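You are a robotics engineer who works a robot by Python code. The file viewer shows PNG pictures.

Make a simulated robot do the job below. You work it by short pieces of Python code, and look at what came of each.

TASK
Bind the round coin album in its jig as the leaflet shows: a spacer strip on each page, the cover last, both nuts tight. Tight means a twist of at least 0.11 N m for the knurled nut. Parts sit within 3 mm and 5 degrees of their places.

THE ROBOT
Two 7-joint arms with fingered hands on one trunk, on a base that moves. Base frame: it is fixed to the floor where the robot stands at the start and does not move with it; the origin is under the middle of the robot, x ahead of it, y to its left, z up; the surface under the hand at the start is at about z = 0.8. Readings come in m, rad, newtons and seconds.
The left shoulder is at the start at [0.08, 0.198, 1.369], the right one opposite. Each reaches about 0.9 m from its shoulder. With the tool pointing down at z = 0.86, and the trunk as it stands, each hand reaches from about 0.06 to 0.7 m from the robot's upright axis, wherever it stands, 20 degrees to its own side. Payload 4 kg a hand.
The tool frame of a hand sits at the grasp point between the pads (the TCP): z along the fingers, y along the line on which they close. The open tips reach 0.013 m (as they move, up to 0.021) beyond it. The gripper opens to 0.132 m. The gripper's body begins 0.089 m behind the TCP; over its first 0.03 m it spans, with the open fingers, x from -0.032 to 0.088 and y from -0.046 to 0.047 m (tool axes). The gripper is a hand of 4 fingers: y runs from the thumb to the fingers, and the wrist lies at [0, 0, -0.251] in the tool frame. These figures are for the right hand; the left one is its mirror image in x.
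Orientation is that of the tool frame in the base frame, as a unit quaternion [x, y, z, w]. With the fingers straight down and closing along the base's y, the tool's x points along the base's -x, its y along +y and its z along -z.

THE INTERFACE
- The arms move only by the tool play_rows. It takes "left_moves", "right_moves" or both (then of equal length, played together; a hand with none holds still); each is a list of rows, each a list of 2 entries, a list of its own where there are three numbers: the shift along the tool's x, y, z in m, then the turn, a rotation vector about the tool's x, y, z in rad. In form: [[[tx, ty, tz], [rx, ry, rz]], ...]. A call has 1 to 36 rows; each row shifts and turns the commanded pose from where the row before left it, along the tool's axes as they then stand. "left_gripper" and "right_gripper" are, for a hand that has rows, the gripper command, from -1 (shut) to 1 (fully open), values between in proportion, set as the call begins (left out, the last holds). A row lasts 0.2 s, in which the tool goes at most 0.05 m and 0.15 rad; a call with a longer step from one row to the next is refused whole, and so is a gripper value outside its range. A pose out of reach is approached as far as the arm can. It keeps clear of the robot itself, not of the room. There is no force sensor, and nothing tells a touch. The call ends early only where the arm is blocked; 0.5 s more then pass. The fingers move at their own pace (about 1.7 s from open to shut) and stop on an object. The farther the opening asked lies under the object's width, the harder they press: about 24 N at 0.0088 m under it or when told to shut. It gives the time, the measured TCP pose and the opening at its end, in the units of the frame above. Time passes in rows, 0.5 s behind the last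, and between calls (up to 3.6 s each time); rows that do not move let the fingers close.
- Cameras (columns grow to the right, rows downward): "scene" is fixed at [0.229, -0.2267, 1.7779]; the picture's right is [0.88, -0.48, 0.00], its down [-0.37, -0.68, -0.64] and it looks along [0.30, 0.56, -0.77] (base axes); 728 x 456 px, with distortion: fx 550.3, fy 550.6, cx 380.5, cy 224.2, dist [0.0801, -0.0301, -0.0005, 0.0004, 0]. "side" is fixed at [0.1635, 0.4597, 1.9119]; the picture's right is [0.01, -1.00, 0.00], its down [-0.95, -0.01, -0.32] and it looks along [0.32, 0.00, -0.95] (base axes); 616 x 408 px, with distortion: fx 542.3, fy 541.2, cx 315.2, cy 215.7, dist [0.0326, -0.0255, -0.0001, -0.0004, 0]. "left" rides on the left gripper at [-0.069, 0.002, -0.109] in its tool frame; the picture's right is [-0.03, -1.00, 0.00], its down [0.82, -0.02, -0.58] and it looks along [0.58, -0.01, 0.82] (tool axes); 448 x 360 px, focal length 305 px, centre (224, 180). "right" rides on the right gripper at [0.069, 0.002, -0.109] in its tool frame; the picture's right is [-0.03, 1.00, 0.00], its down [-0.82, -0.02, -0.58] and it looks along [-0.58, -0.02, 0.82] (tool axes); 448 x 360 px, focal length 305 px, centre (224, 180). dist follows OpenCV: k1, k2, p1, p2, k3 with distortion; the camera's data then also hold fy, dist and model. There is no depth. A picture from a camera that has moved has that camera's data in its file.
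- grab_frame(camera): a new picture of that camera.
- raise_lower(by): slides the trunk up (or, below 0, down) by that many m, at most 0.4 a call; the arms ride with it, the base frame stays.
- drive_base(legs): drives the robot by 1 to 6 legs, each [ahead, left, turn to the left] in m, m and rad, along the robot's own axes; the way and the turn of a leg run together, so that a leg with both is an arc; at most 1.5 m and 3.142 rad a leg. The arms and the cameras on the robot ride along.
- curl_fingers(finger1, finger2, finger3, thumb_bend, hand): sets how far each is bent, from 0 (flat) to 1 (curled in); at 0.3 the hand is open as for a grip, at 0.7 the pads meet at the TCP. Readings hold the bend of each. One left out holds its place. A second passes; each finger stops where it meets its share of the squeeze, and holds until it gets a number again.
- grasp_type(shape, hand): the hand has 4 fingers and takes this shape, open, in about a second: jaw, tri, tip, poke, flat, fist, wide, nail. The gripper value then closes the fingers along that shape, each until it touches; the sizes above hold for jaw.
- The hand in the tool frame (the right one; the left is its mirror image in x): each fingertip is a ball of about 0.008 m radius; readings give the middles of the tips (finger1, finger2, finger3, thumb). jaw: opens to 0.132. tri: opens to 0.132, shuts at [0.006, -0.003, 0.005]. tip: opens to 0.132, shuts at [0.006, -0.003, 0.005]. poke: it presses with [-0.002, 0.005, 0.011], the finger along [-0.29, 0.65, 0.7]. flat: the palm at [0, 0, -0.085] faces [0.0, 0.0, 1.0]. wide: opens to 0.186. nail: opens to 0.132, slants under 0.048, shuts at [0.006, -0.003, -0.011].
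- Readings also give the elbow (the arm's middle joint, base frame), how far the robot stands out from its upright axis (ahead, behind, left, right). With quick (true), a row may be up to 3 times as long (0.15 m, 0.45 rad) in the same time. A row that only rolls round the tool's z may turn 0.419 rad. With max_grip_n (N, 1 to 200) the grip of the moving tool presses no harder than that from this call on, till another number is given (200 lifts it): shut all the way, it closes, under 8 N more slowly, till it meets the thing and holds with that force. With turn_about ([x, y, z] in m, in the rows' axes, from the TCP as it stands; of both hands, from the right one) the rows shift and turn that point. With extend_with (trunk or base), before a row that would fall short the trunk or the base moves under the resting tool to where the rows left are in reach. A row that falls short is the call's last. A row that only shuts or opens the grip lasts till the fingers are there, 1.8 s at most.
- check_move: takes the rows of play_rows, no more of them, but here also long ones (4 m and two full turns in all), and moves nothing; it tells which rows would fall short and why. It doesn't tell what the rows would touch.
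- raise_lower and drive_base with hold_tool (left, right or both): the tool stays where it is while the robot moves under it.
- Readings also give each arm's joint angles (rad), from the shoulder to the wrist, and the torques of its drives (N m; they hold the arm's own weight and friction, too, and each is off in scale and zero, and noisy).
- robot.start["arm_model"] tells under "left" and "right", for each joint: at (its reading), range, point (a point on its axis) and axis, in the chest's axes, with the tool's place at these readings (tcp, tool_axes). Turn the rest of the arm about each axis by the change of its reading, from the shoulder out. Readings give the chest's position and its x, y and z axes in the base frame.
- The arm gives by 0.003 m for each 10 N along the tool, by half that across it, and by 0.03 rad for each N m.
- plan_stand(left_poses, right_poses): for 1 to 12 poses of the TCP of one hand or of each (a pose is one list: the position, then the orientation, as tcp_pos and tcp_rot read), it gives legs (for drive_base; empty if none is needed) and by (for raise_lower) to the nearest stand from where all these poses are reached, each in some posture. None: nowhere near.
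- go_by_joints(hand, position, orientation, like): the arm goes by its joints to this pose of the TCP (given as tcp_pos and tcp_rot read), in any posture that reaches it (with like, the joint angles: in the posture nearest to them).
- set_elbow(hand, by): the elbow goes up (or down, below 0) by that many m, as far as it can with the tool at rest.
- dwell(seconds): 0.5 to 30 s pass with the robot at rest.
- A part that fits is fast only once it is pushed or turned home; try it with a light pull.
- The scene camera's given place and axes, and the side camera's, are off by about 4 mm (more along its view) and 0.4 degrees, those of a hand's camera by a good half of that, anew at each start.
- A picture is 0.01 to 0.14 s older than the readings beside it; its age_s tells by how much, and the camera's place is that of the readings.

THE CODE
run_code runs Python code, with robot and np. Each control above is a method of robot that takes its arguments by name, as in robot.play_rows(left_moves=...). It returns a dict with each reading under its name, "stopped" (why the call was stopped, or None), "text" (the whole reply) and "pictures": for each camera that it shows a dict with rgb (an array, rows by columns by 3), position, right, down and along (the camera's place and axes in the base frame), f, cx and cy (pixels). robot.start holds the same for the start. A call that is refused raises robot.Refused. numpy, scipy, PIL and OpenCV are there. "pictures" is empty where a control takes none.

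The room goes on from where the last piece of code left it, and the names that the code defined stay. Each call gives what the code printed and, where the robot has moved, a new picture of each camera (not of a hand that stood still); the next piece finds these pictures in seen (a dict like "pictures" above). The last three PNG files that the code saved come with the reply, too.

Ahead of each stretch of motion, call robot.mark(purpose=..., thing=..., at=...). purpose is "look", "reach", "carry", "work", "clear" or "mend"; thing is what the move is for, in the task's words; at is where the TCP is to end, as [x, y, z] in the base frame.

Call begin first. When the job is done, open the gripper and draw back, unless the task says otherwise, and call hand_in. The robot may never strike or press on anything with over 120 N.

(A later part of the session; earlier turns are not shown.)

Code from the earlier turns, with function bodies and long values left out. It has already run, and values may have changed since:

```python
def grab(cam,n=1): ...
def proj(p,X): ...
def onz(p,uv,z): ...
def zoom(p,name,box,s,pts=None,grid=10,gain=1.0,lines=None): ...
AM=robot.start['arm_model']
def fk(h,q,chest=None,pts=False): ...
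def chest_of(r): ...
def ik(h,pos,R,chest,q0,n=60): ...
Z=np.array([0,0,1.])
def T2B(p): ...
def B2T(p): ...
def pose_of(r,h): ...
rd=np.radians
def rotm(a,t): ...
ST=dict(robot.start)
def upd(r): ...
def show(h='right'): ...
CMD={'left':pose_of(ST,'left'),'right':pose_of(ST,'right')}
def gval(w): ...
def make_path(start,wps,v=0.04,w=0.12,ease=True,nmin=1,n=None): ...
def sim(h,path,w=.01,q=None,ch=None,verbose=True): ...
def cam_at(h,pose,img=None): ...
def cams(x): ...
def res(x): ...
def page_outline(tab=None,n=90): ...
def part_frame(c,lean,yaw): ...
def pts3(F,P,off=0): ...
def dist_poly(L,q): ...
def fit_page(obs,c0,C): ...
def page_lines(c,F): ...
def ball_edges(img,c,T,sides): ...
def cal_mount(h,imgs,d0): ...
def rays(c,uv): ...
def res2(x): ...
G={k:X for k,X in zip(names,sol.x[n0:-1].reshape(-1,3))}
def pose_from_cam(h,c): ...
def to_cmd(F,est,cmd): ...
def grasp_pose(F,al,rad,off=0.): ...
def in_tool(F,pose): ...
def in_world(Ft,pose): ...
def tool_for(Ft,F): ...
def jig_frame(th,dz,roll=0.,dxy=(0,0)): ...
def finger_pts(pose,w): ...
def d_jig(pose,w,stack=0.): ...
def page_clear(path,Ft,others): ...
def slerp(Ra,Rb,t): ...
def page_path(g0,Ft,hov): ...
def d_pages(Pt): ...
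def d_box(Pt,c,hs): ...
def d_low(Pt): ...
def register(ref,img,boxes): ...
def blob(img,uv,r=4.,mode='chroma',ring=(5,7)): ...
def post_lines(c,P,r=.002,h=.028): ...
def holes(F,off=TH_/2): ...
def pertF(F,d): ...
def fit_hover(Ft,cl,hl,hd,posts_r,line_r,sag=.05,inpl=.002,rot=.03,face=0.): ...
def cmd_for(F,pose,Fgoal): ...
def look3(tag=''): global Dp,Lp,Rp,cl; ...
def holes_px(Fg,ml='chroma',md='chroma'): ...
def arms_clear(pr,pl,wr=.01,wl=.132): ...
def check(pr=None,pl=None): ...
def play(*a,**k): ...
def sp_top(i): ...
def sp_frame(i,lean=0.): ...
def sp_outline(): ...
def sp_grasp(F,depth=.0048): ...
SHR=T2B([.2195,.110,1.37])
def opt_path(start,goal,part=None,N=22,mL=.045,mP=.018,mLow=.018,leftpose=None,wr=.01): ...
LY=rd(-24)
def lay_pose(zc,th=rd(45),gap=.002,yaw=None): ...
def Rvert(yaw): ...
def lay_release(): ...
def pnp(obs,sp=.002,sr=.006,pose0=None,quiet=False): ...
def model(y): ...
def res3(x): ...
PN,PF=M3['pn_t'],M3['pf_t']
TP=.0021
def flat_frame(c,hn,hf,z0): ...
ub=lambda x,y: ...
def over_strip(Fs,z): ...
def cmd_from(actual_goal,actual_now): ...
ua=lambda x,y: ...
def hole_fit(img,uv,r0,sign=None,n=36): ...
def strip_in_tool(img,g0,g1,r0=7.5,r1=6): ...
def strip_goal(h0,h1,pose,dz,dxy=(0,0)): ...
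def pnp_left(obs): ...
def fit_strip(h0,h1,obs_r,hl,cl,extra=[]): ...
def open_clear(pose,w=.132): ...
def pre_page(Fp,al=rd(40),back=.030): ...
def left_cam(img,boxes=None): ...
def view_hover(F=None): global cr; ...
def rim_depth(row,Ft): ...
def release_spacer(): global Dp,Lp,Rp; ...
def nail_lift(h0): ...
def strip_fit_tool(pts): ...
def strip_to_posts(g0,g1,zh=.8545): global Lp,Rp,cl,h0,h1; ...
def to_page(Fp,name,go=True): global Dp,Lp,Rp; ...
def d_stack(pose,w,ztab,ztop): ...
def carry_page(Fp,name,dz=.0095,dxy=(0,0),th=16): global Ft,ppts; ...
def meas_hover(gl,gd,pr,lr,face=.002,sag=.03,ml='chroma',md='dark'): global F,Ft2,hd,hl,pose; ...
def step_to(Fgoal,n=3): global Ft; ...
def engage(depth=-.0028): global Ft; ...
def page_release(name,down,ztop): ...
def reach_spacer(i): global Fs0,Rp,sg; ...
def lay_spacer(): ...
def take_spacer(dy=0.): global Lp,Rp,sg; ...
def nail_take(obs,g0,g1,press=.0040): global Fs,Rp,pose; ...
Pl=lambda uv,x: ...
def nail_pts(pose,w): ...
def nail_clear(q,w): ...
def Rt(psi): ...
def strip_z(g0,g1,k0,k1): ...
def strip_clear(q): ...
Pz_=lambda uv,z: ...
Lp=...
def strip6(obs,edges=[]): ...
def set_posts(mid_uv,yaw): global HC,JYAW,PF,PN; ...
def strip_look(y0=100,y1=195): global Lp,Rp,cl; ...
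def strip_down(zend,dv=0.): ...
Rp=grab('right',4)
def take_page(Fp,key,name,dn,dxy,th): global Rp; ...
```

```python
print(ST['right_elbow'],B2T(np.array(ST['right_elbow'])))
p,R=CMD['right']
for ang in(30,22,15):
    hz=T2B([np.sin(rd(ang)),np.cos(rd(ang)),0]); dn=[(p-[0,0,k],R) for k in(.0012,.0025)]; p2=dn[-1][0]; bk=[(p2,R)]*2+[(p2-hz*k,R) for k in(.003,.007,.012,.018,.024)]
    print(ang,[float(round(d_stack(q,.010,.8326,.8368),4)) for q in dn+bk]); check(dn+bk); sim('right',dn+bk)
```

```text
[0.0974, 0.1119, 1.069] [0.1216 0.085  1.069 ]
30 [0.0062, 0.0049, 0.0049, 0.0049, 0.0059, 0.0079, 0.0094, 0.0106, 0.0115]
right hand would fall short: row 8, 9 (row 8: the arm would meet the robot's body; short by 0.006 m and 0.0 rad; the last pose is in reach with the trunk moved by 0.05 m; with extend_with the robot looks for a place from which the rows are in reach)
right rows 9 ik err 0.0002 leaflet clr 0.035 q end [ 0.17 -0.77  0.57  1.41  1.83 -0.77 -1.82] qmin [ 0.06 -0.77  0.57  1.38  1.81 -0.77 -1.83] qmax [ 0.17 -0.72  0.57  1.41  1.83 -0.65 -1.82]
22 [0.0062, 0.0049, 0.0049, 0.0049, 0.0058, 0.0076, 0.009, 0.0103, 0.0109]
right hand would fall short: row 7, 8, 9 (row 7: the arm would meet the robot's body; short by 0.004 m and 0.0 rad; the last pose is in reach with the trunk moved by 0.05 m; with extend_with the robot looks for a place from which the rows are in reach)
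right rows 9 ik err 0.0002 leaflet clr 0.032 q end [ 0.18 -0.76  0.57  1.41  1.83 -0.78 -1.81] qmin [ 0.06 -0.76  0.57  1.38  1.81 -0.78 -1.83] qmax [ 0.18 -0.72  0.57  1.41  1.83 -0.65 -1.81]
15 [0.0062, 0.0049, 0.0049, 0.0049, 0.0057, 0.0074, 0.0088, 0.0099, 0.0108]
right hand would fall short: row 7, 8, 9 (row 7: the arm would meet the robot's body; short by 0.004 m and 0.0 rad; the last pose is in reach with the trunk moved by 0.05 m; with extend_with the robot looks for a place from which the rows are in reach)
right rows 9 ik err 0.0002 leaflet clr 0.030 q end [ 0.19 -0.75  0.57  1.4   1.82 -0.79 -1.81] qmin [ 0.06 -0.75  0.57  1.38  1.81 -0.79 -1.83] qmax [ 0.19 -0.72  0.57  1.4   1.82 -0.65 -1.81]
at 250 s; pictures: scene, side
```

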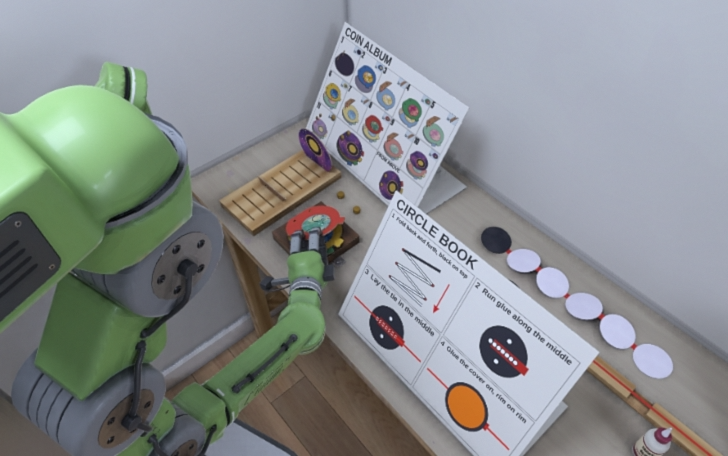

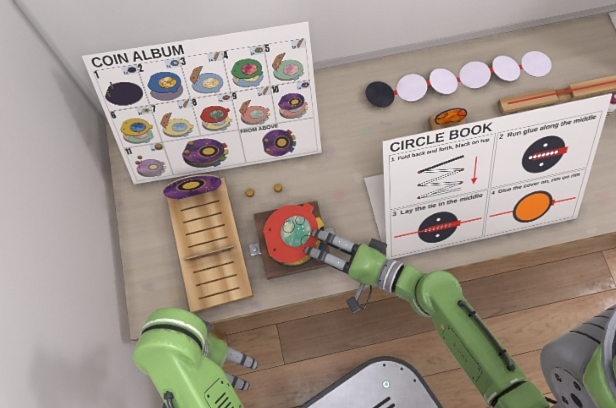

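```python
for ang in(50,58,66):
    hz=T2B([np.sin(rd(ang)),np.cos(rd(ang)),0]); dn=[(p-[0,0,k],R) for k in(.0012,.0025)]; p2=dn[-1][0]; bk=[(p2,R)]*2+[(p2-hz*k,R) for k in(.003,.007,.012,.018,.024)]
    print(ang,[float(round(d_stack(q,.010,.8326,.8368),4)) for q in dn+bk]); check(dn+bk)
print(ST['right_joint angles'],B2T(SHR), {k:v for k,v in ST.items() if 'chest' in k})
```

```text
50 [0.0062, 0.0049, 0.0049, 0.0049, 0.006, 0.0081, 0.0106, 0.012, 0.0135]
every row is in reach
58 [0.0062, 0.0049, 0.0049, 0.0049, 0.006, 0.0081, 0.0109, 0.0125, 0.0142]
every row is in reach
66 [0.0062, 0.0049, 0.0049, 0.0049, 0.006, 0.008, 0.0111, 0.0128, 0.0149]
every row is in reach
[0.087, -0.726, 0.571, 1.391, 1.826, -0.684, -1.831] [0.2195 0.11   1.37  ] {'chest position': [0.0121, 0.2808, 1.3663], 'chest axes': [[0.8325, 0.554, -0.0007], [-0.554, 0.8325, -0.0001], [0.0005, 0.0005, 1.0]]}
at 250 s; pictures: scene, side
```

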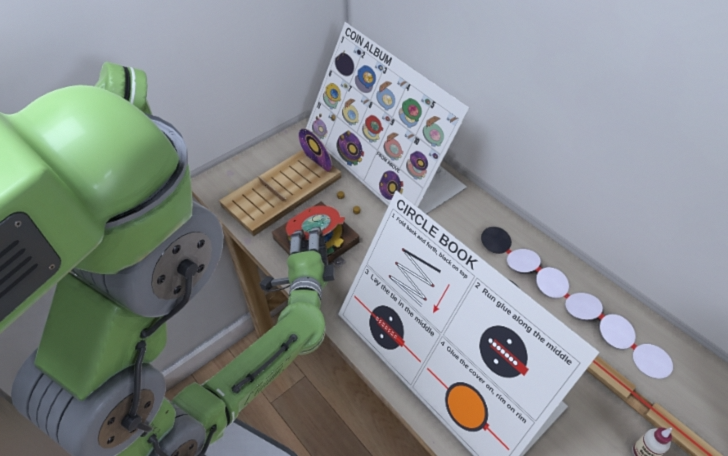

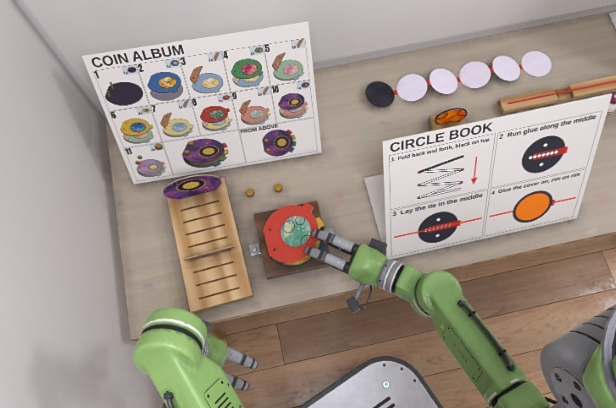

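```python
def page_release(name,down,ztop,ang=52):
    p,R=CMD['right']; hz=T2B([np.sin(rd(ang)),np.cos(rd(ang)),0])
    dn=[(p-[0,0,k],R) for k in(down/2,down)]; p2=dn[-1][0]; bk=[(p2,R)]*2+[(p2-hz*k,R) for k in(.003,.007,.012,.018,.024)]
    print([float(round(d_stack(q,.010,.8326,ztop),4)) for q in dn+bk])
    if not check(dn+bk): return
    play(right=dn); robot.mark(purpose='clear',thing=name,at=bk[-1][0].tolist())
    play(right=bk,rg=gval(.009),max_grip_n=30); show(); look3()
    zoom(Lp,'l.png',(100,220,280,345),6,grid=10,gain=1.3); zoom(Rp,'r.png',(60,0,300,200),4,grid=20,gain=1.3)
page_release('red page',.0025,.8368)
```

```text
[0.0061, 0.0049, 0.0049, 0.0049, 0.006, 0.0082, 0.0107, 0.0122, 0.0137]
every row is in reach
right n 2 err mm [1.3 0.4 0.3] mrad [ 4. -4.  4.] w 0.0003 q [0.087, -0.716, 0.562, 1.384, 1.836, -0.684, -1.84] t 250.6
STOPPED stopped in row 7 (right hand): the arm was blocked (arm near the robot's body); the commanded pose is now the measured one
right n 7 err mm [ 6.9  3.7 -0.5] mrad [ 4. -4.  4.] w 0.0086 q [0.131, -0.761, 0.541, 1.452, 1.826, -0.731, -1.817] t 253.5
Traceback (most recent call last):
  File "code160", line 9, in <module>
    page_release('red page',.0025,.8368)
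    ~~~~~~~~~~~~^^^^^^^^^^^^^^^^^^^^^^^^
  File "code160", line 7, in page_release
    play(right=bk,rg=gval(.009),max_grip_n=30); show(); look3()
    ~~~~^^^^^^^^^^^^^^^^^^^^^^^^^^^^^^^^^^^^^^
  File "code62", line 19, in play
    r=_play2(*a,**k)
  File "code35", line 7, in play
    if r['stopped']: raise Halt(r['stopped'])
                     ^^^^^^^^^^^^^^^^^^^^^^^^
Halt: stopped in row 7 (right hand): the arm was blocked (arm near the robot's body); the commanded pose is now the measured one
at 254 s; pictures: scene, right, side
```

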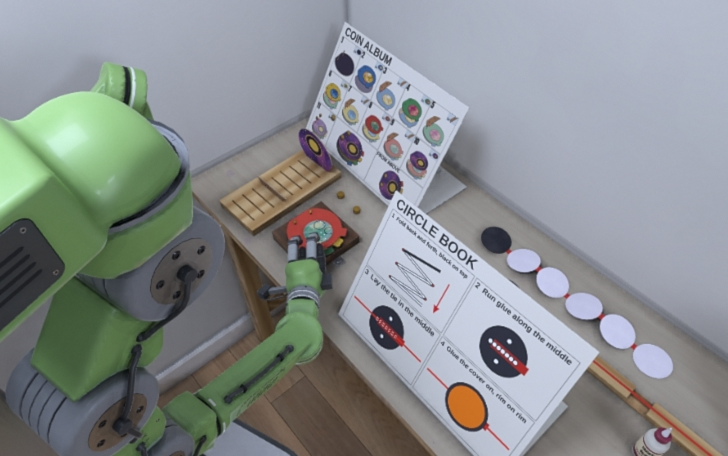

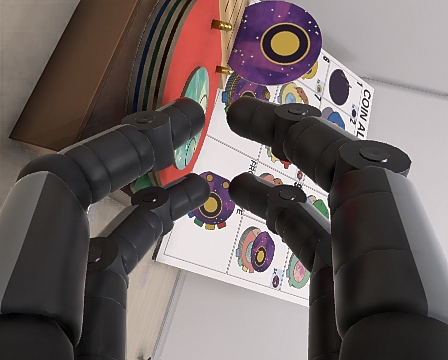

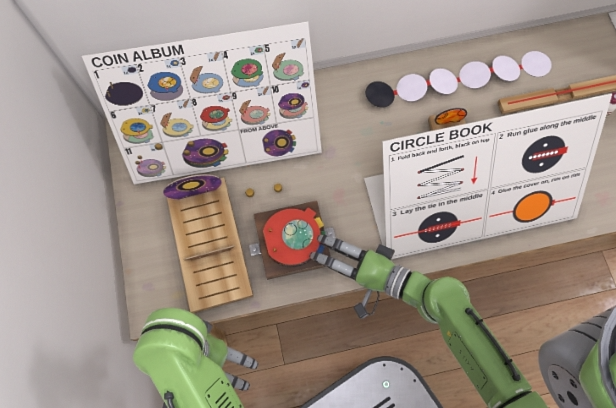

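```python
look3(); zoom(Lp,'l.png',(100,220,280,345),6,grid=10,gain=1.3); zoom(Rp,'r.png',(60,0,300,200),4,grid=20,gain=1.3)
ch=chest_of(ST); q=np.array(ST['right_joint angles']); p,R=CMD['right']
def null_sweep(q,p,R,steps,sg):
    out=[]
    for i in range(steps):
        _,_,Pj,Aj=fk('right',q,ch,True); J=np.r_[np.cross(Aj,p-Pj).T,.3*Aj.T]; n=np.linalg.svd(J)[2][-1]
        if not out: n*=sg*np.sign(n[2])
        elif n@nprev<0: n=-n
        nprev=n; q,_=ik('right',p,R,ch,q+.1*n); Pj=fk('right',q,ch,True)[2]; out.append((q,Pj[3]))
    return out
print(np.round(q,2),B2T(fk('right',q,ch,True)[2][3]),ST['right_elbow'],AM['right']['range'])
for sg in(1,-1):
    for qq,e in null_sweep(q,p,R,6,sg): print(sg,np.round(qq,2),np.round(B2T(e),3),'dist axis %.3f'%np.linalg.norm(B2T(e)[:2]-[.0765,.269]))
```

```text
left reg [[0.64, -0.43, 0.21], [0.19, -0.1, 0.31], [0.53, -0.85, 0.84], [0.61, -0.08, 1.1]]
[ 0.13 -0.76  0.54  1.45  1.83 -0.73 -1.82] [0.106  0.0854 1.0678] [0.08, 0.1095, 1.0666] [[-1.8675, 1.8675], [-1.15192, 2.16421], [-0.45379, 1.65806], [0.03491, 2.56563], [-2.86234, 2.86234], [-2.86234, 2.86234], [-3.00197, 3.00197]]
1 [ 0.12 -0.79  0.61  1.4   1.84 -0.73 -1.84] [0.11  0.086 1.071] dist axis 0.187
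1 [ 0.12 -0.82  0.68  1.34  1.87 -0.73 -1.87] [0.112 0.086 1.076] dist axis 0.186
1 [ 0.12 -0.86  0.75  1.29  1.89 -0.73 -1.9 ] [0.115 0.087 1.08 ] dist axis 0.186
1 [ 0.12 -0.89  0.82  1.24  1.92 -0.73 -1.93] [0.117 0.087 1.085] dist axis 0.186
1 [ 0.12 -0.92  0.89  1.18  1.94 -0.74 -1.96] [0.12  0.088 1.09 ] dist axis 0.186
1 [ 0.12 -0.95  0.95  1.13  1.97 -0.74 -1.99] [0.123 0.088 1.095] dist axis 0.187
-1 [ 0.12 -0.72  0.47  1.5   1.8  -0.72 -1.79] [0.106 0.085 1.063] dist axis 0.187
-1 [ 0.12 -0.68  0.4   1.55  1.78 -0.72 -1.77] [0.104 0.084 1.06 ] dist axis 0.187
-1 [ 0.12 -0.65  0.32  1.6   1.77 -0.72 -1.75] [0.103 0.084 1.056] dist axis 0.187
-1 [ 0.12 -0.61  0.25  1.64  1.75 -0.72 -1.73] [0.102 0.084 1.054] dist axis 0.187
-1 [ 0.12 -0.57  0.17  1.69  1.74 -0.72 -1.72] [0.101 0.083 1.051] dist axis 0.187
-1 [ 0.12 -0.53  0.09  1.74  1.73 -0.72 -1.71] [0.1   0.083 1.049] dist axis 0.187
at 254 s; pictures: l.png, r.png
```

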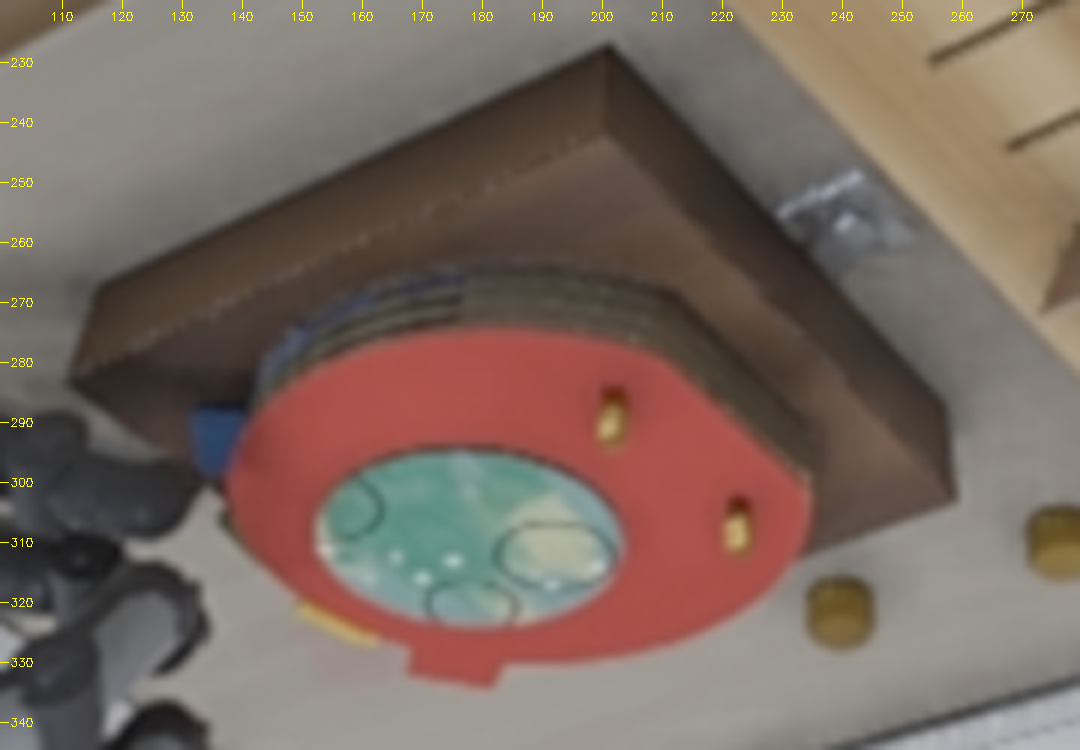

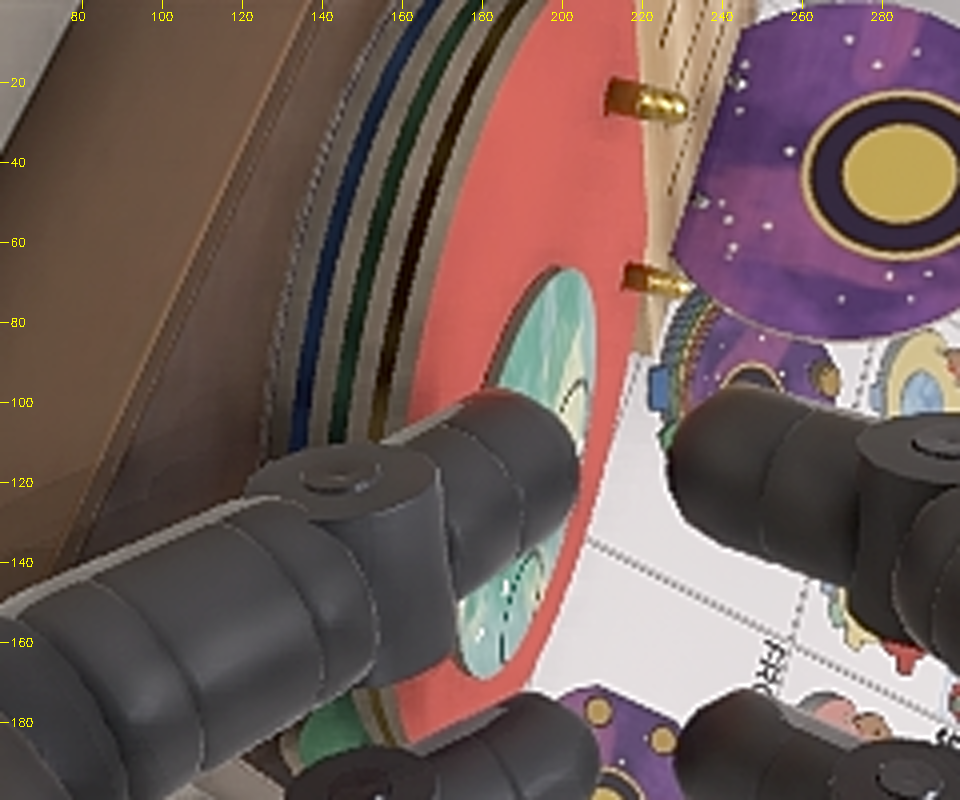

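```python
robot.mark(purpose='mend',thing='elbow posture',at=CMD['right'][0].tolist())
r=upd(robot.set_elbow(hand='right',by=-.016)); print(r['text'][:300]); show(); print(ST['right_elbow'])
print(B2T(pose_of(ST,'right')[0]-CMD['right'][0]))
```

```text
time: 254.6
left_tcp_pos: [0.2233, 0.6441, 0.9581]
left_tcp_rot: [0.985, -0.175, -0.002, -0.001]
left_grip_width: 0.1321
left_shape: jaw
left_bend: [0.3, 0.3, 0.3, 0.3]
left_fingertips: [[-0.0185, 0.0743, 0.0058], [0.0183, 0.0739, 0.0044], [0.0181, -0.0744, 0.0056], [-0.0176, -0.0743, 0.006]]
left_j
right t 254.6 tcp [0.5364 0.3306 0.8749] z [ 0.634  0.738 -0.231] x [-0.773  0.609 -0.175] w 0.0086 q [0.129, -0.766, 0.515, 1.529, 1.763, -0.728, -1.744]
[0.0794, 0.1069, 1.056]
[-0.0003  0.0001  0.0005]
at 255 s; pictures: scene, side
```

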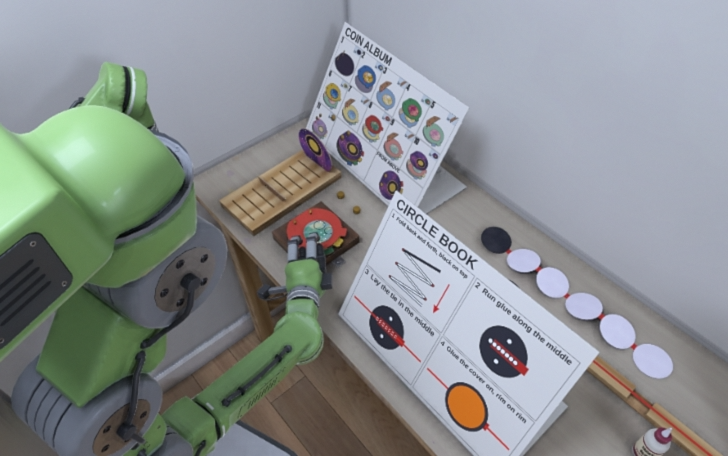

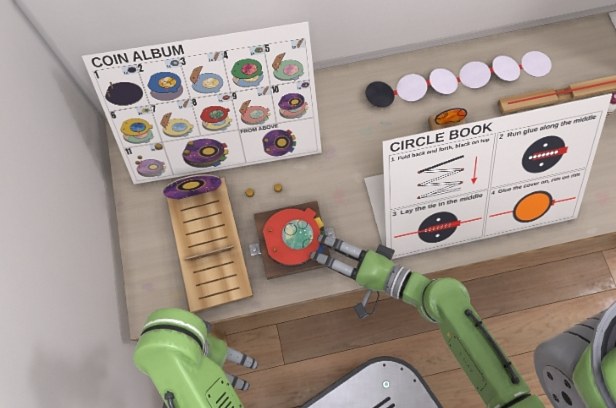

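```python
print(ST['chest position']); CMD['right']=(pose_of(ST,'right')[0],CMD['right'][1]) if False else CMD['right']
ZC=.830+6*TP
def reach_spacer(i):
    global Fs0,sg,Rp
    Fs0=sp_frame(i); sg=sp_grasp(Fs0); sg=(sg[0]+sg[1]@[.0013,.0016,0],sg[1]); pre=(sg[0]+[0,0,.028],sg[1])
    s0=(CMD['right'][0]+T2B([.002,.005,.013]),CMD['right'][1])
    path=make_path(CMD['right'],[s0]+opt_path(s0,pre,mLow=.02),v=.03,w=.125)
    d=[d_stack(q,.010,.8326,ZC) for q in path[:10]]; print(len(path),np.round(d,4)); m=arms_clear(path,[CMD['left']])
    if check(path) and min(d)>.007 and m[0]>.04 and m[1]>.03:
        robot.mark(purpose='reach',thing='spacer strip',at=sg[0].tolist())
        play(right=path); show(); Rp=grab('right',6); c=cam_at('right',CMD['right'])
        zoom(Rp,'r.png',(130,0,310,240),4,grid=10,gain=1.3,lines=[proj(c,pts3(Fs0,sp_outline(),o)) for o in(-.001,.001)])
reach_spacer(3); print(ST['chest position'])
```

```text
[0.0122, 0.2818, 1.3485]
short [-0.0042 -0.0711  0.0001 -0.079   0.    ] min [0.049 0.089 0.007 0.119 0.009]
21 [0.0188 0.0177 0.0194 0.0217 0.0232 0.0239 0.0245 0.0251 0.0255 0.0262]
right rows 21 ik err 0.0001 leaflet clr 0.049 q end [-0.53  0.73  0.38  0.38  0.56 -1.79 -1.75] qmin [-0.53 -0.78  0.38  0.38  0.56 -1.85 -1.75] qmax [ 0.09  0.73  0.99  1.54  1.7  -0.69 -1.07]
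arm to arm 0.097 left q [-0.03 -0.93  1.6   1.25  2.17  2.48 -0.3 ]
every row is in reach
right n 21 err mm [-0.8 -0.4 -0.4] mrad [-2. -1. -1.] w 0.0087 q [-0.531, 0.688, 0.403, 0.394, 0.555, -1.791, -1.751] t 259.9
right t 259.9 tcp [0.5905 0.5521 0.8662] z [ 0.001 -0.002 -1.   ] x [ 0.042 -0.999  0.002] w 0.0087 q [-0.531, 0.688, 0.403, 0.394, 0.555, -1.791, -1.751]
[0.0125, 0.2837, 1.3559]
at 260 s; pictures: scene, right, side, r.png
```

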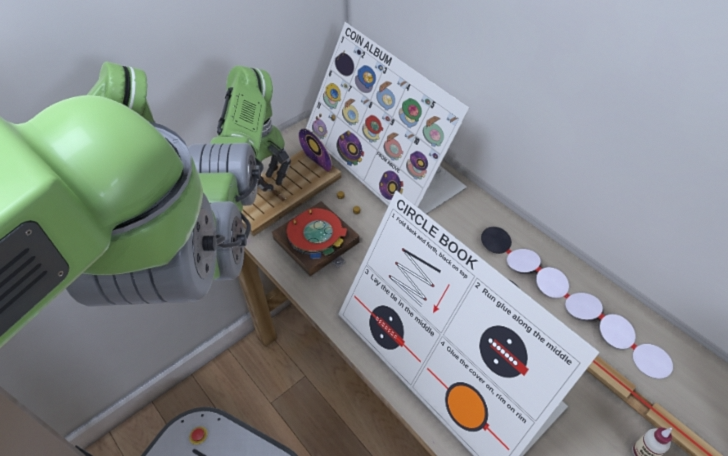

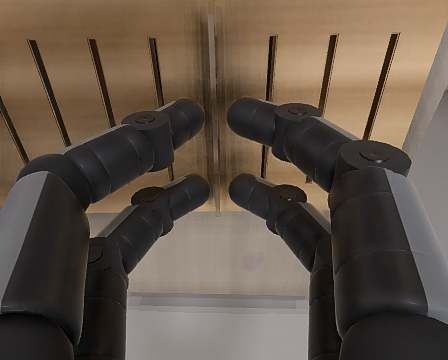

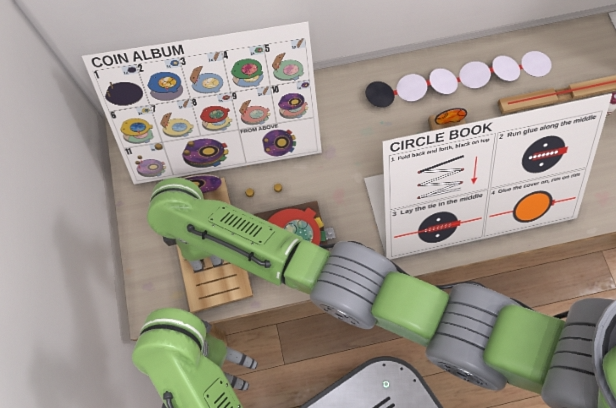

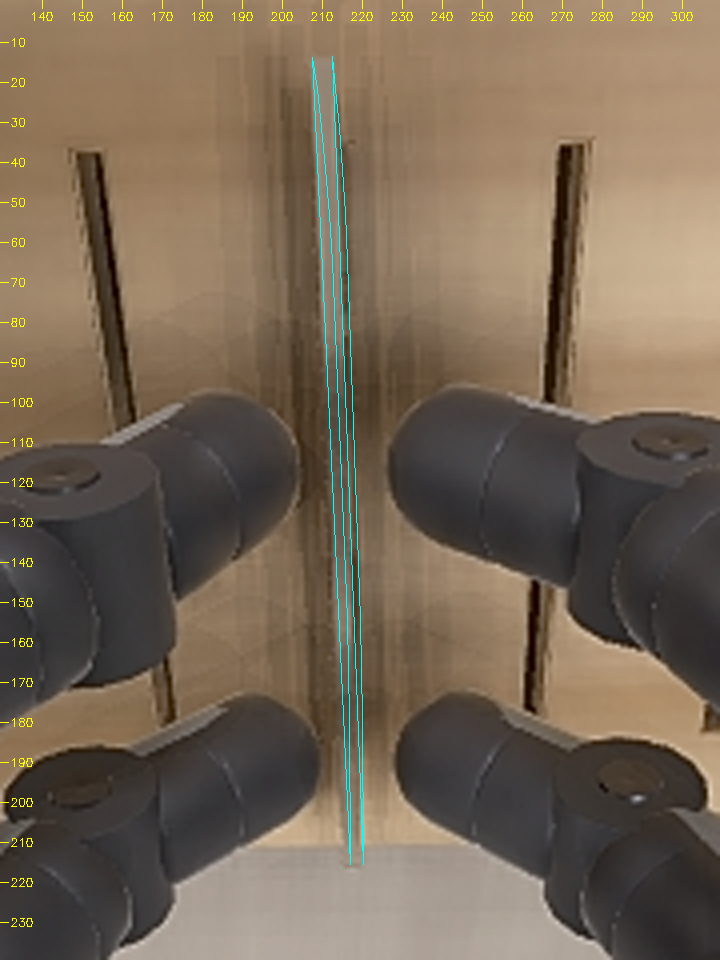

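```python
take_spacer(-.0016)
```

```text
right n 6 err mm [ 1.2 -1.2 -1.1] mrad [-2. -1. -3.] w 0.0087 q [-0.527, 0.787, 0.244, 0.356, 0.497, -1.658, -1.812] t 261.6
right n 3 err mm [ 1.1 -1.3 -1.1] mrad [-2. -1. -1.] w 0.0 q [-0.527, 0.784, 0.246, 0.358, 0.497, -1.66, -1.812] t 262.9
short [-0.0035 -0.0696  0.0001 -0.08   -0.0239] min [0.049 0.088 0.008 0.12  0.049]
[0.0246, 0.0188, 0.0149, 0.0089, 0.0049, 0.0029]
right rows 25 ik err 0.0001 leaflet clr 0.043 q end [ 0.03 -0.67  1.12  1.1   0.97 -1.28 -0.64] qmin [-0.53 -0.68  0.24  0.35  0.5  -1.92 -1.81] qmax [ 0.03  0.8   1.2   1.12  0.97 -1.28 -0.62]
arm to arm 0.097 left q [-0.04 -0.92  1.57  1.26  2.19  2.46 -0.28]
every row is in reach
right n 25 err mm [ 0.2 -1.4  0.6] mrad [-0. -0.  0.] w 0.0 q [0.037, -0.686, 1.159, 1.061, 0.97, -1.26, -0.67] t 269.0
right t 269.0 tcp [0.5828 0.3601 0.8652] z [ 0.277  0.623 -0.732] x [-0.914  0.407 -0.   ] w 0.0 q [0.037, -0.686, 1.159, 1.061, 0.97, -1.26, -0.67]
at 269 s; pictures: scene, right, side, r0.png, l.png, r.png
```

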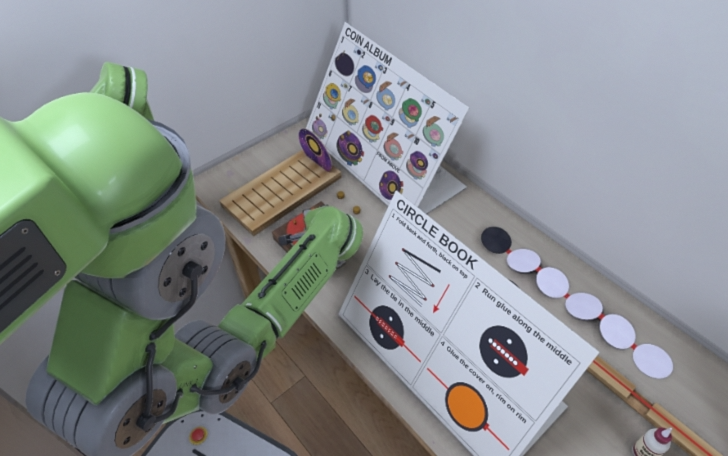

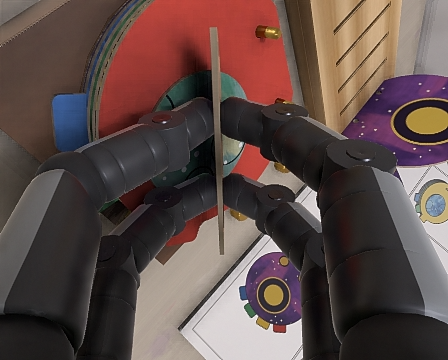

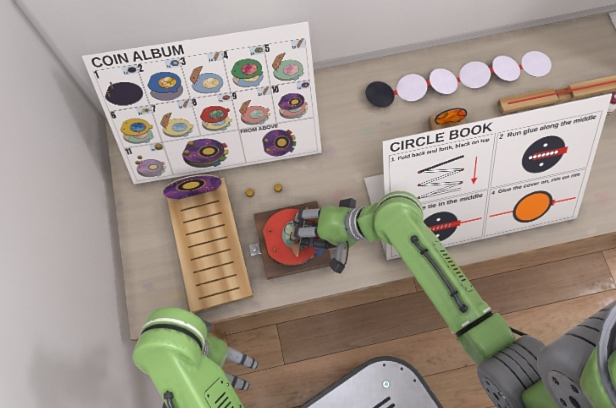

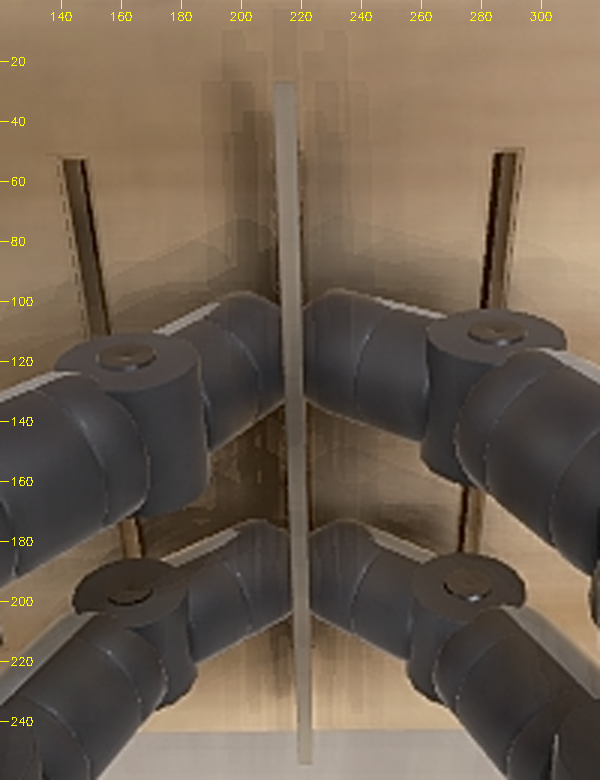

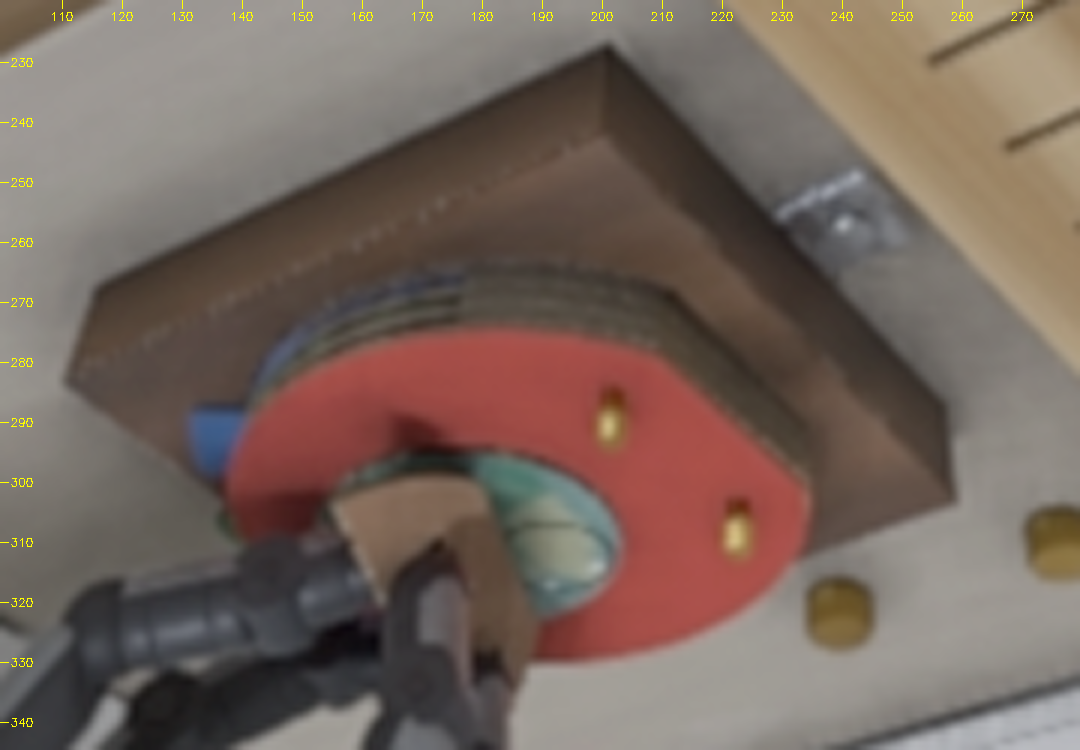

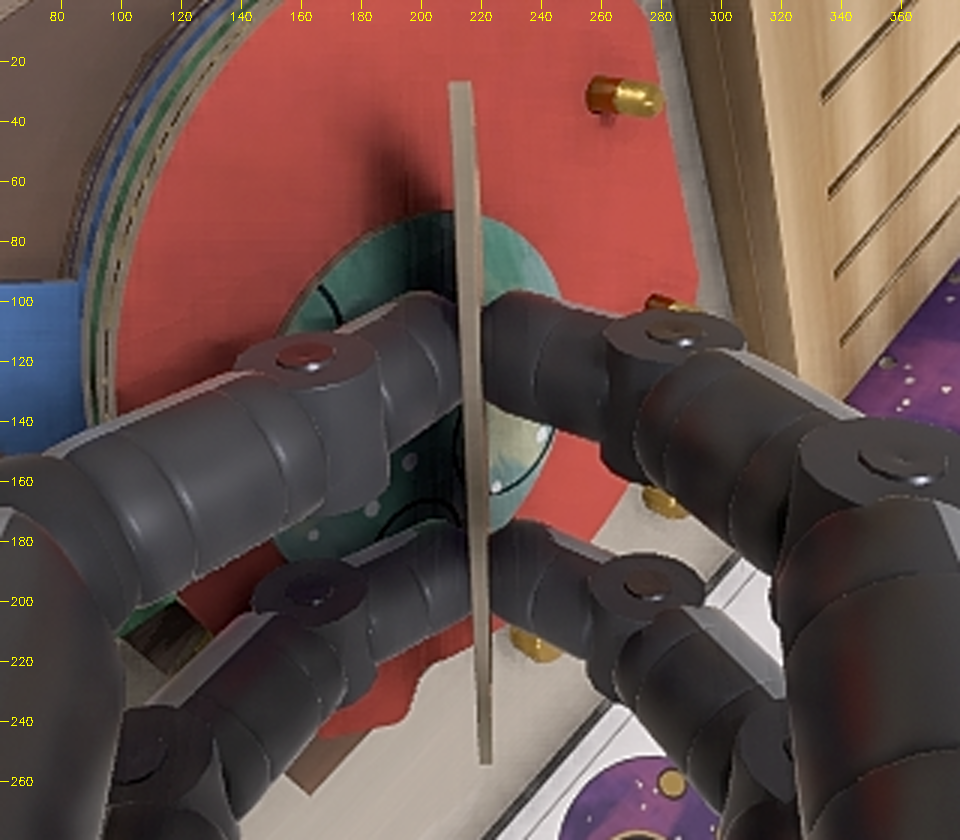

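```python
p,R=CMD['right']; play(right=[(p-T2B(rotm(Z,LY)@[0,.002,0])-[0,0,.001],R)])
release_spacer()
```

```text
right n 1 err mm [-0.  -2.  -0.9] mrad [ 1.  2. -1.] w 0.0 q [0.04, -0.691, 1.155, 1.063, 0.974, -1.258, -0.675] t 269.6
every row is in reach
right n 15 err mm [-0.2 -0.5 -0.2] mrad [-6.  2. -2.] w 0.0083 q [-0.276, -0.178, 1.328, 0.499, 0.672, -2.026, 0.145] t 273.9
right t 274.8 tcp [0.5857 0.3682 0.8939] z [ 0.004 -0.001 -1.   ] x [-0.913  0.408 -0.004] w 0.1224 q [-0.274, -0.178, 1.326, 0.501, 0.672, -2.023, 0.141]
[[301.5  36.9]
 [327.2 117.8]
 [ 69.2  33.1]
 [190.5 210.3]
 [373.3 144.8]
 [364.6  25.7]]
at 275 s; pictures: scene, right, side, r.png, l.png
```

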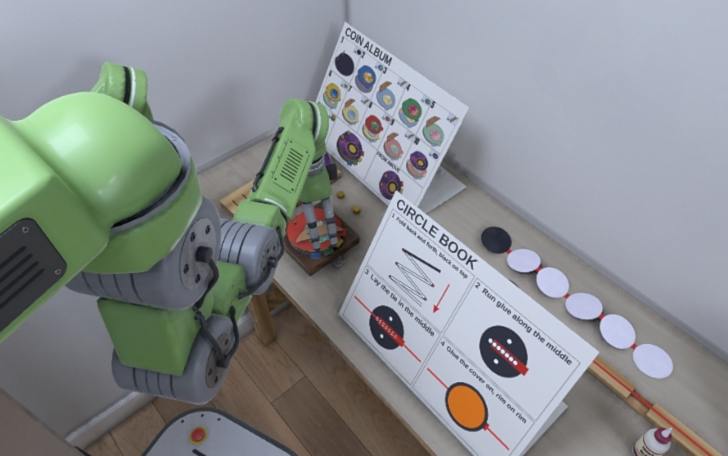

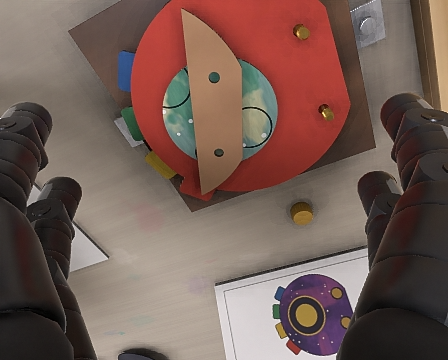

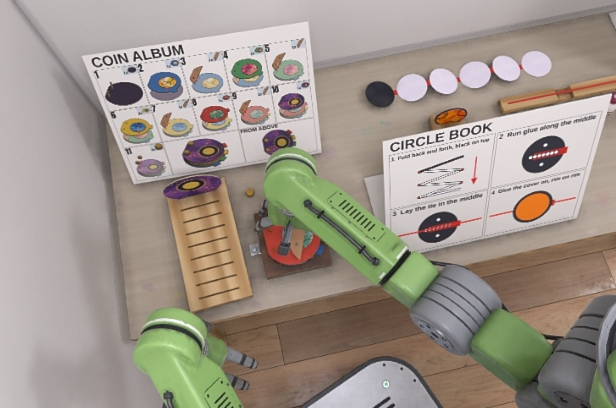

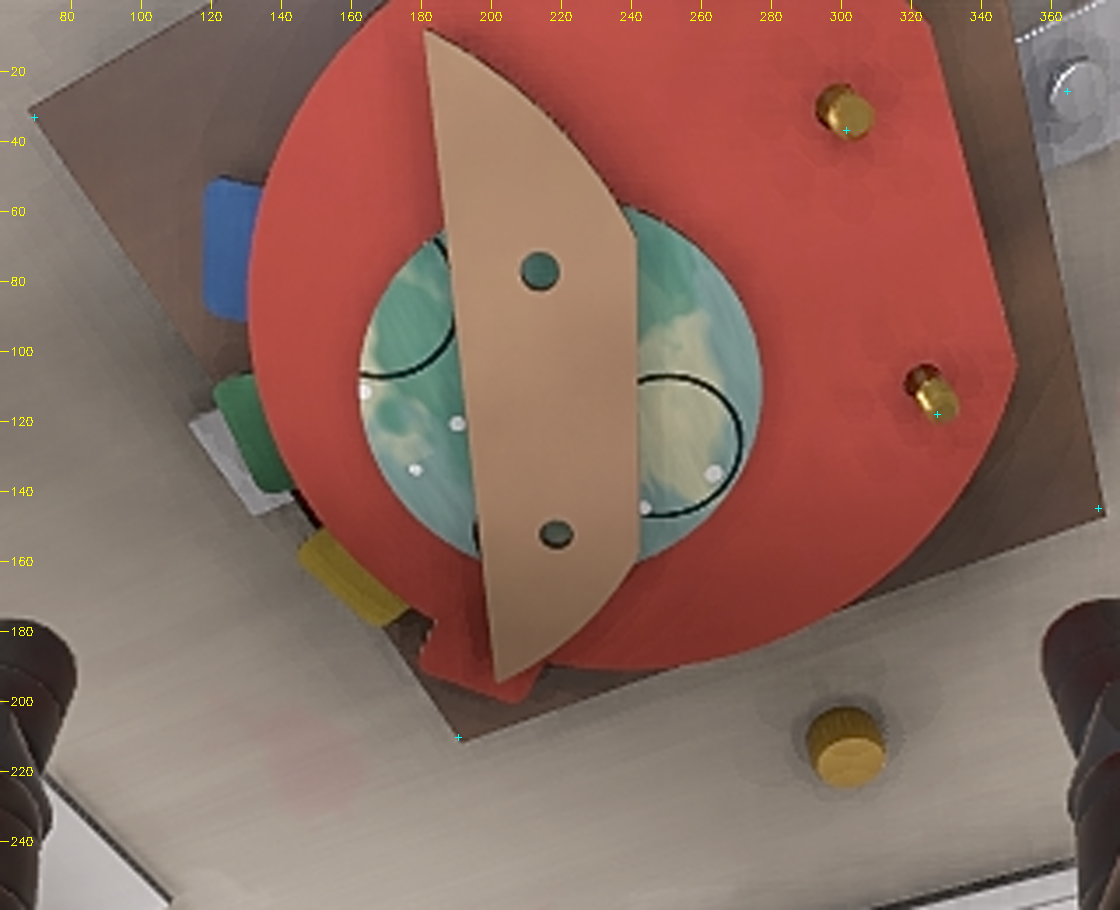

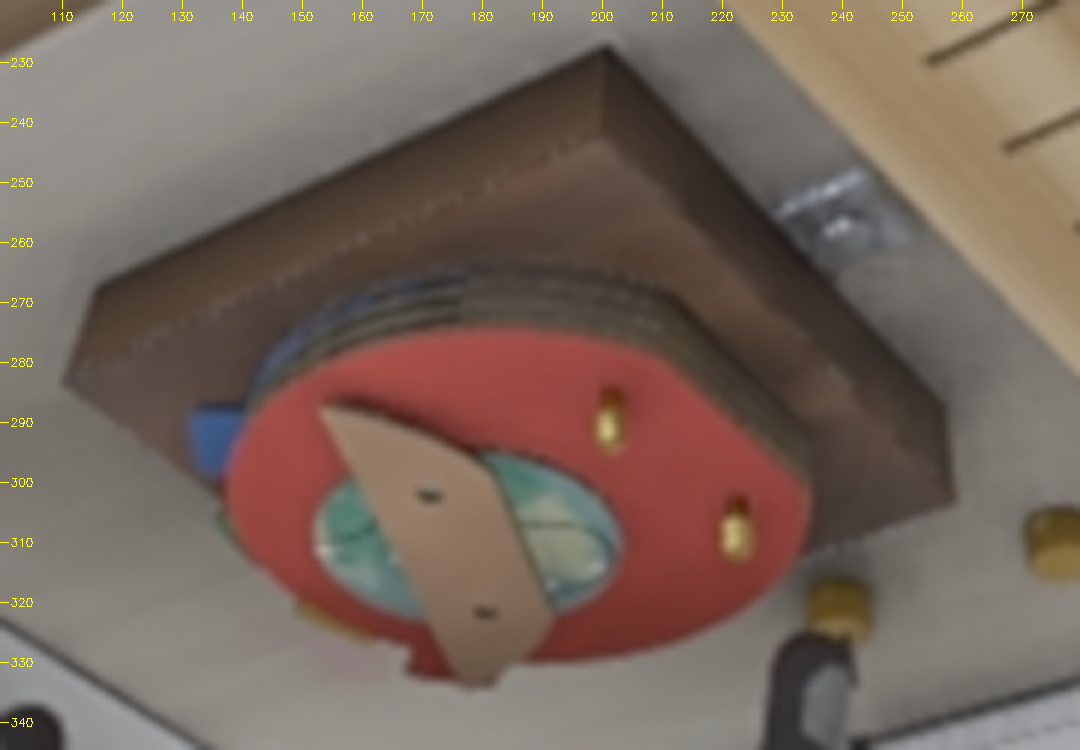

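```python
COIN=np.array([.587,.3688])
pose=pnp([(PN,(303.2,33.8)),(PF,(329.3,116.6)),(G['j_nr'],(67.5,30.7)),(G['j_fr'],(191.2,211.8)),(G['j_fl'],(375.7,146.8))])
c=cam_at('right',pose); hn=hole_fit(Rp,(214,77),5.7); hf=hole_fit(Rp,(218.5,152),4.6)
print('coin',B2T((onz(c,(162,108),ZC)+onz(c,(277.5,110),ZC))/2))
Fs=flat_frame(c,hn[:2],hf[:2],ZC+TP); g=over_strip(Fs,ZC)
cc=g[1].T@(T2B([*COIN,ZC])-g[0]); print('coin in tool',cc,'posts',[np.round(g[1].T@(P-g[0]),4) for P in(PN,PF)])
g=(g[0]+g[1][:,1]*cc[1]*.6+g[1][:,0]*np.clip(cc[0],-.002,.002)*.3,g[1]); gc=cmd_from(g,pose)
Rg=gc[1]@rotm(np.array([1.,0,0]),rd(-.6)); print('y axis',B2T(Rg[:,1]),'x',B2T(Rg[:,0]),'measured now',B2T(pose_of(ST,'right')[1][:,1]),B2T(CMD['right'][1][:,1]))
gc=(np.r_[gc[0][:2],ZC-.0062],Rg); print(B2T(gc[0]))
```

```text
pnp mm [ 1.7 -0.7 -2.4] mrad [-1. 10.  1.] res px [ 0.1  0.4  0.1  0.6  0.2  0.2 -1.  -0.3  0.3 -1.3]
coin [0.584  0.3703 0.8426]
top z by holes 0.8455, expected 0.8447 mid [0.5868 0.3669 0.8451] yaw -22.7
coin in tool [0.0005 0.0018 0.    ] posts [array([ 0.0416,  0.0415, -0.0113]), array([ 0.0015,  0.059 , -0.0113])]
y axis [0.3859 0.9224 0.0148] x [-0.9225  0.386  -0.0085] measured now [0.4083 0.9128 0.0004] [ 0.4067  0.9135 -0.    ]
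[0.5854 0.3687 0.8364]
at 275 s; pictures: none, as the robot has not moved
```

```python
xh=Rg[:,0]*[1,1,0]; xh/=np.linalg.norm(xh); R0_=np.array([xh,np.cross(-Z,xh),-Z]).T
Rg=R0_@rotm(np.array([1.,0,0]),-.011)@rotm(np.array([0,1.,0]),-.001); print(B2T(Rg[:,0]),B2T(Rg[:,1]))
gc=(gc[0],Rg)
pa=make_path(CMD['right'],[(gc[0]+[0,0,.024],Rg)],n=12)+[(gc[0]+[0,0,d],Rg) for d in(.019,.013,.008,.0045,.002,0)]
robot.mark(purpose='reach',thing='spacer strip',at=gc[0].tolist())
play(right=pa,rg=gval(.036),max_grip_n=30); show(); print(ST['right_fingertips'],ST['right_joint torques'])
Rp=grab('right',6); zoom(Rp,'r0.png',(110,0,350,270),3.5,grid=10,gain=1.3)
```

```text
[-0.9225  0.386  -0.001 ] [0.386  0.9224 0.011 ]
right n 18 err mm [-0.1  0.3  4.4] mrad [ 0. -2.  2.] w 0.034 q [-0.271, -0.141, 1.169, 0.511, 0.586, -1.847, 0.023] t 278.9
right t 278.9 tcp [0.5853 0.3691 0.8408] z [ 0.008  0.01  -1.   ] x [-0.923  0.384 -0.003] w 0.034 q [-0.271, -0.141, 1.169, 0.511, 0.586, -1.847, 0.023]
[[0.0176, 0.0247, -0.0109], [-0.0175, 0.025, -0.0114], [-0.0181, -0.0263, -0.0117], [0.0177, -0.0261, -0.011]] [0.18, 9.95, 9.73, 6.44, -0.18, 0.0, 0.02]
at 280 s; pictures: scene, right, side, r0.png
```

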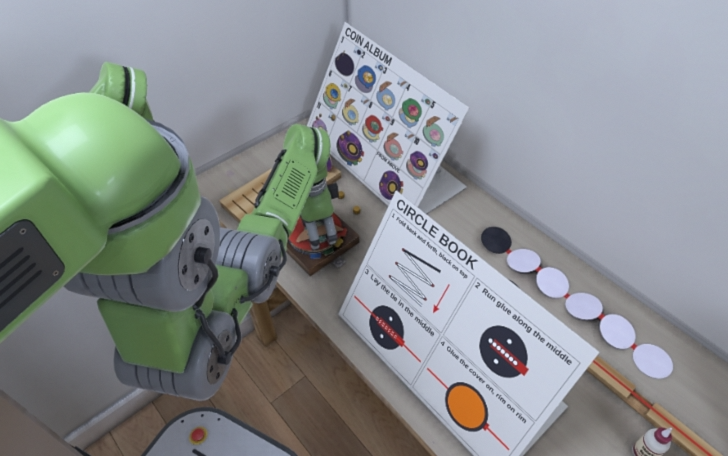

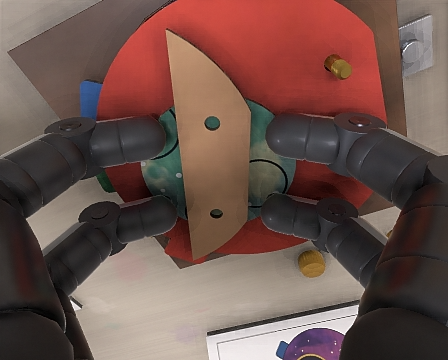

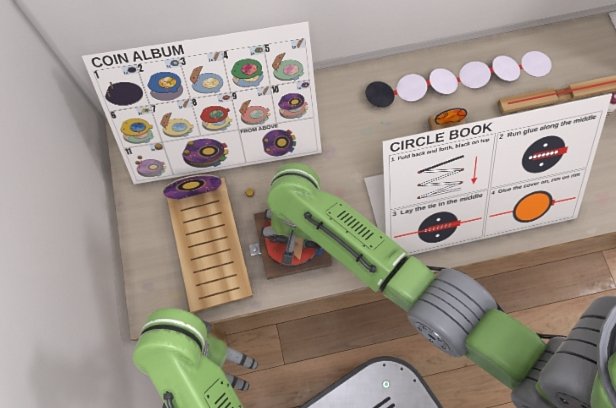

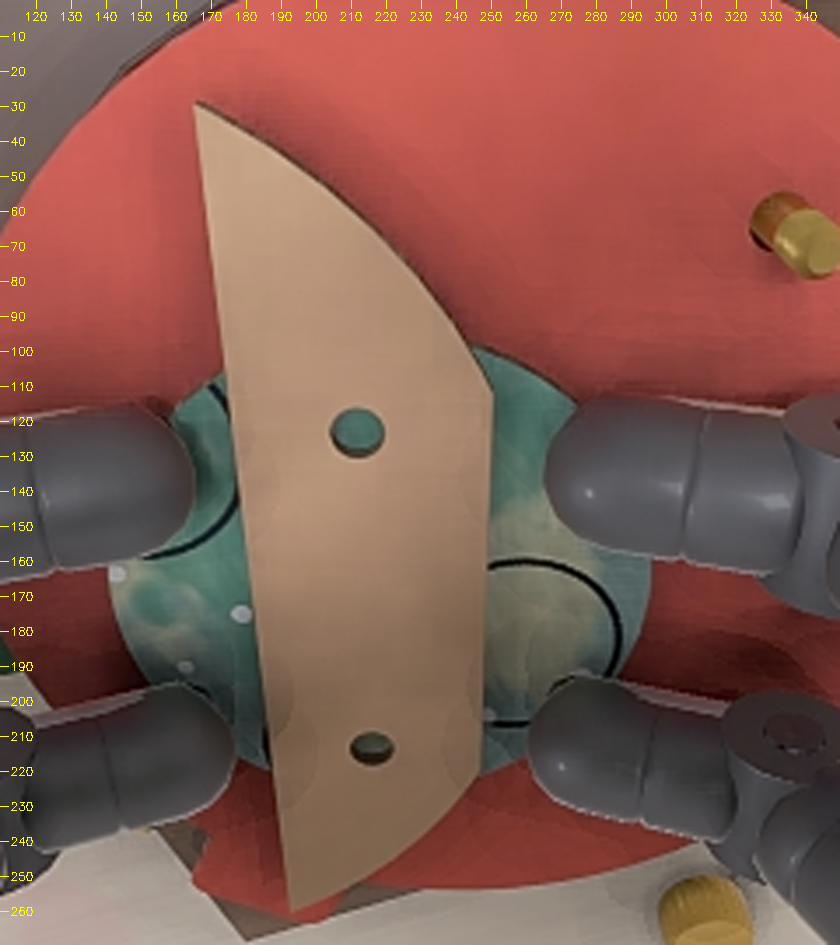

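```python
play(right=[gc]*6,rg=gval(.017),max_grip_n=5); print(ST['right_fingertips'])
Rp=grab('right',3); Rp=grab('right',6); zoom(Rp,'r0.png',(110,0,350,270),3.5,grid=10,gain=1.3)
```

```text
right n 6 err mm [-0.8 -0.5  2.3] mrad [-1.  0.  2.] w 0.0141 q [-0.271, -0.141, 1.166, 0.511, 0.586, -1.845, 0.021] t 284.9
[[0.0171, 0.0118, -0.0126], [-0.0178, 0.013, -0.0134], [-0.0181, -0.0127, -0.0128], [0.0176, -0.0153, -0.0133]]
at 286 s; pictures: scene, right, side, r0.png
```

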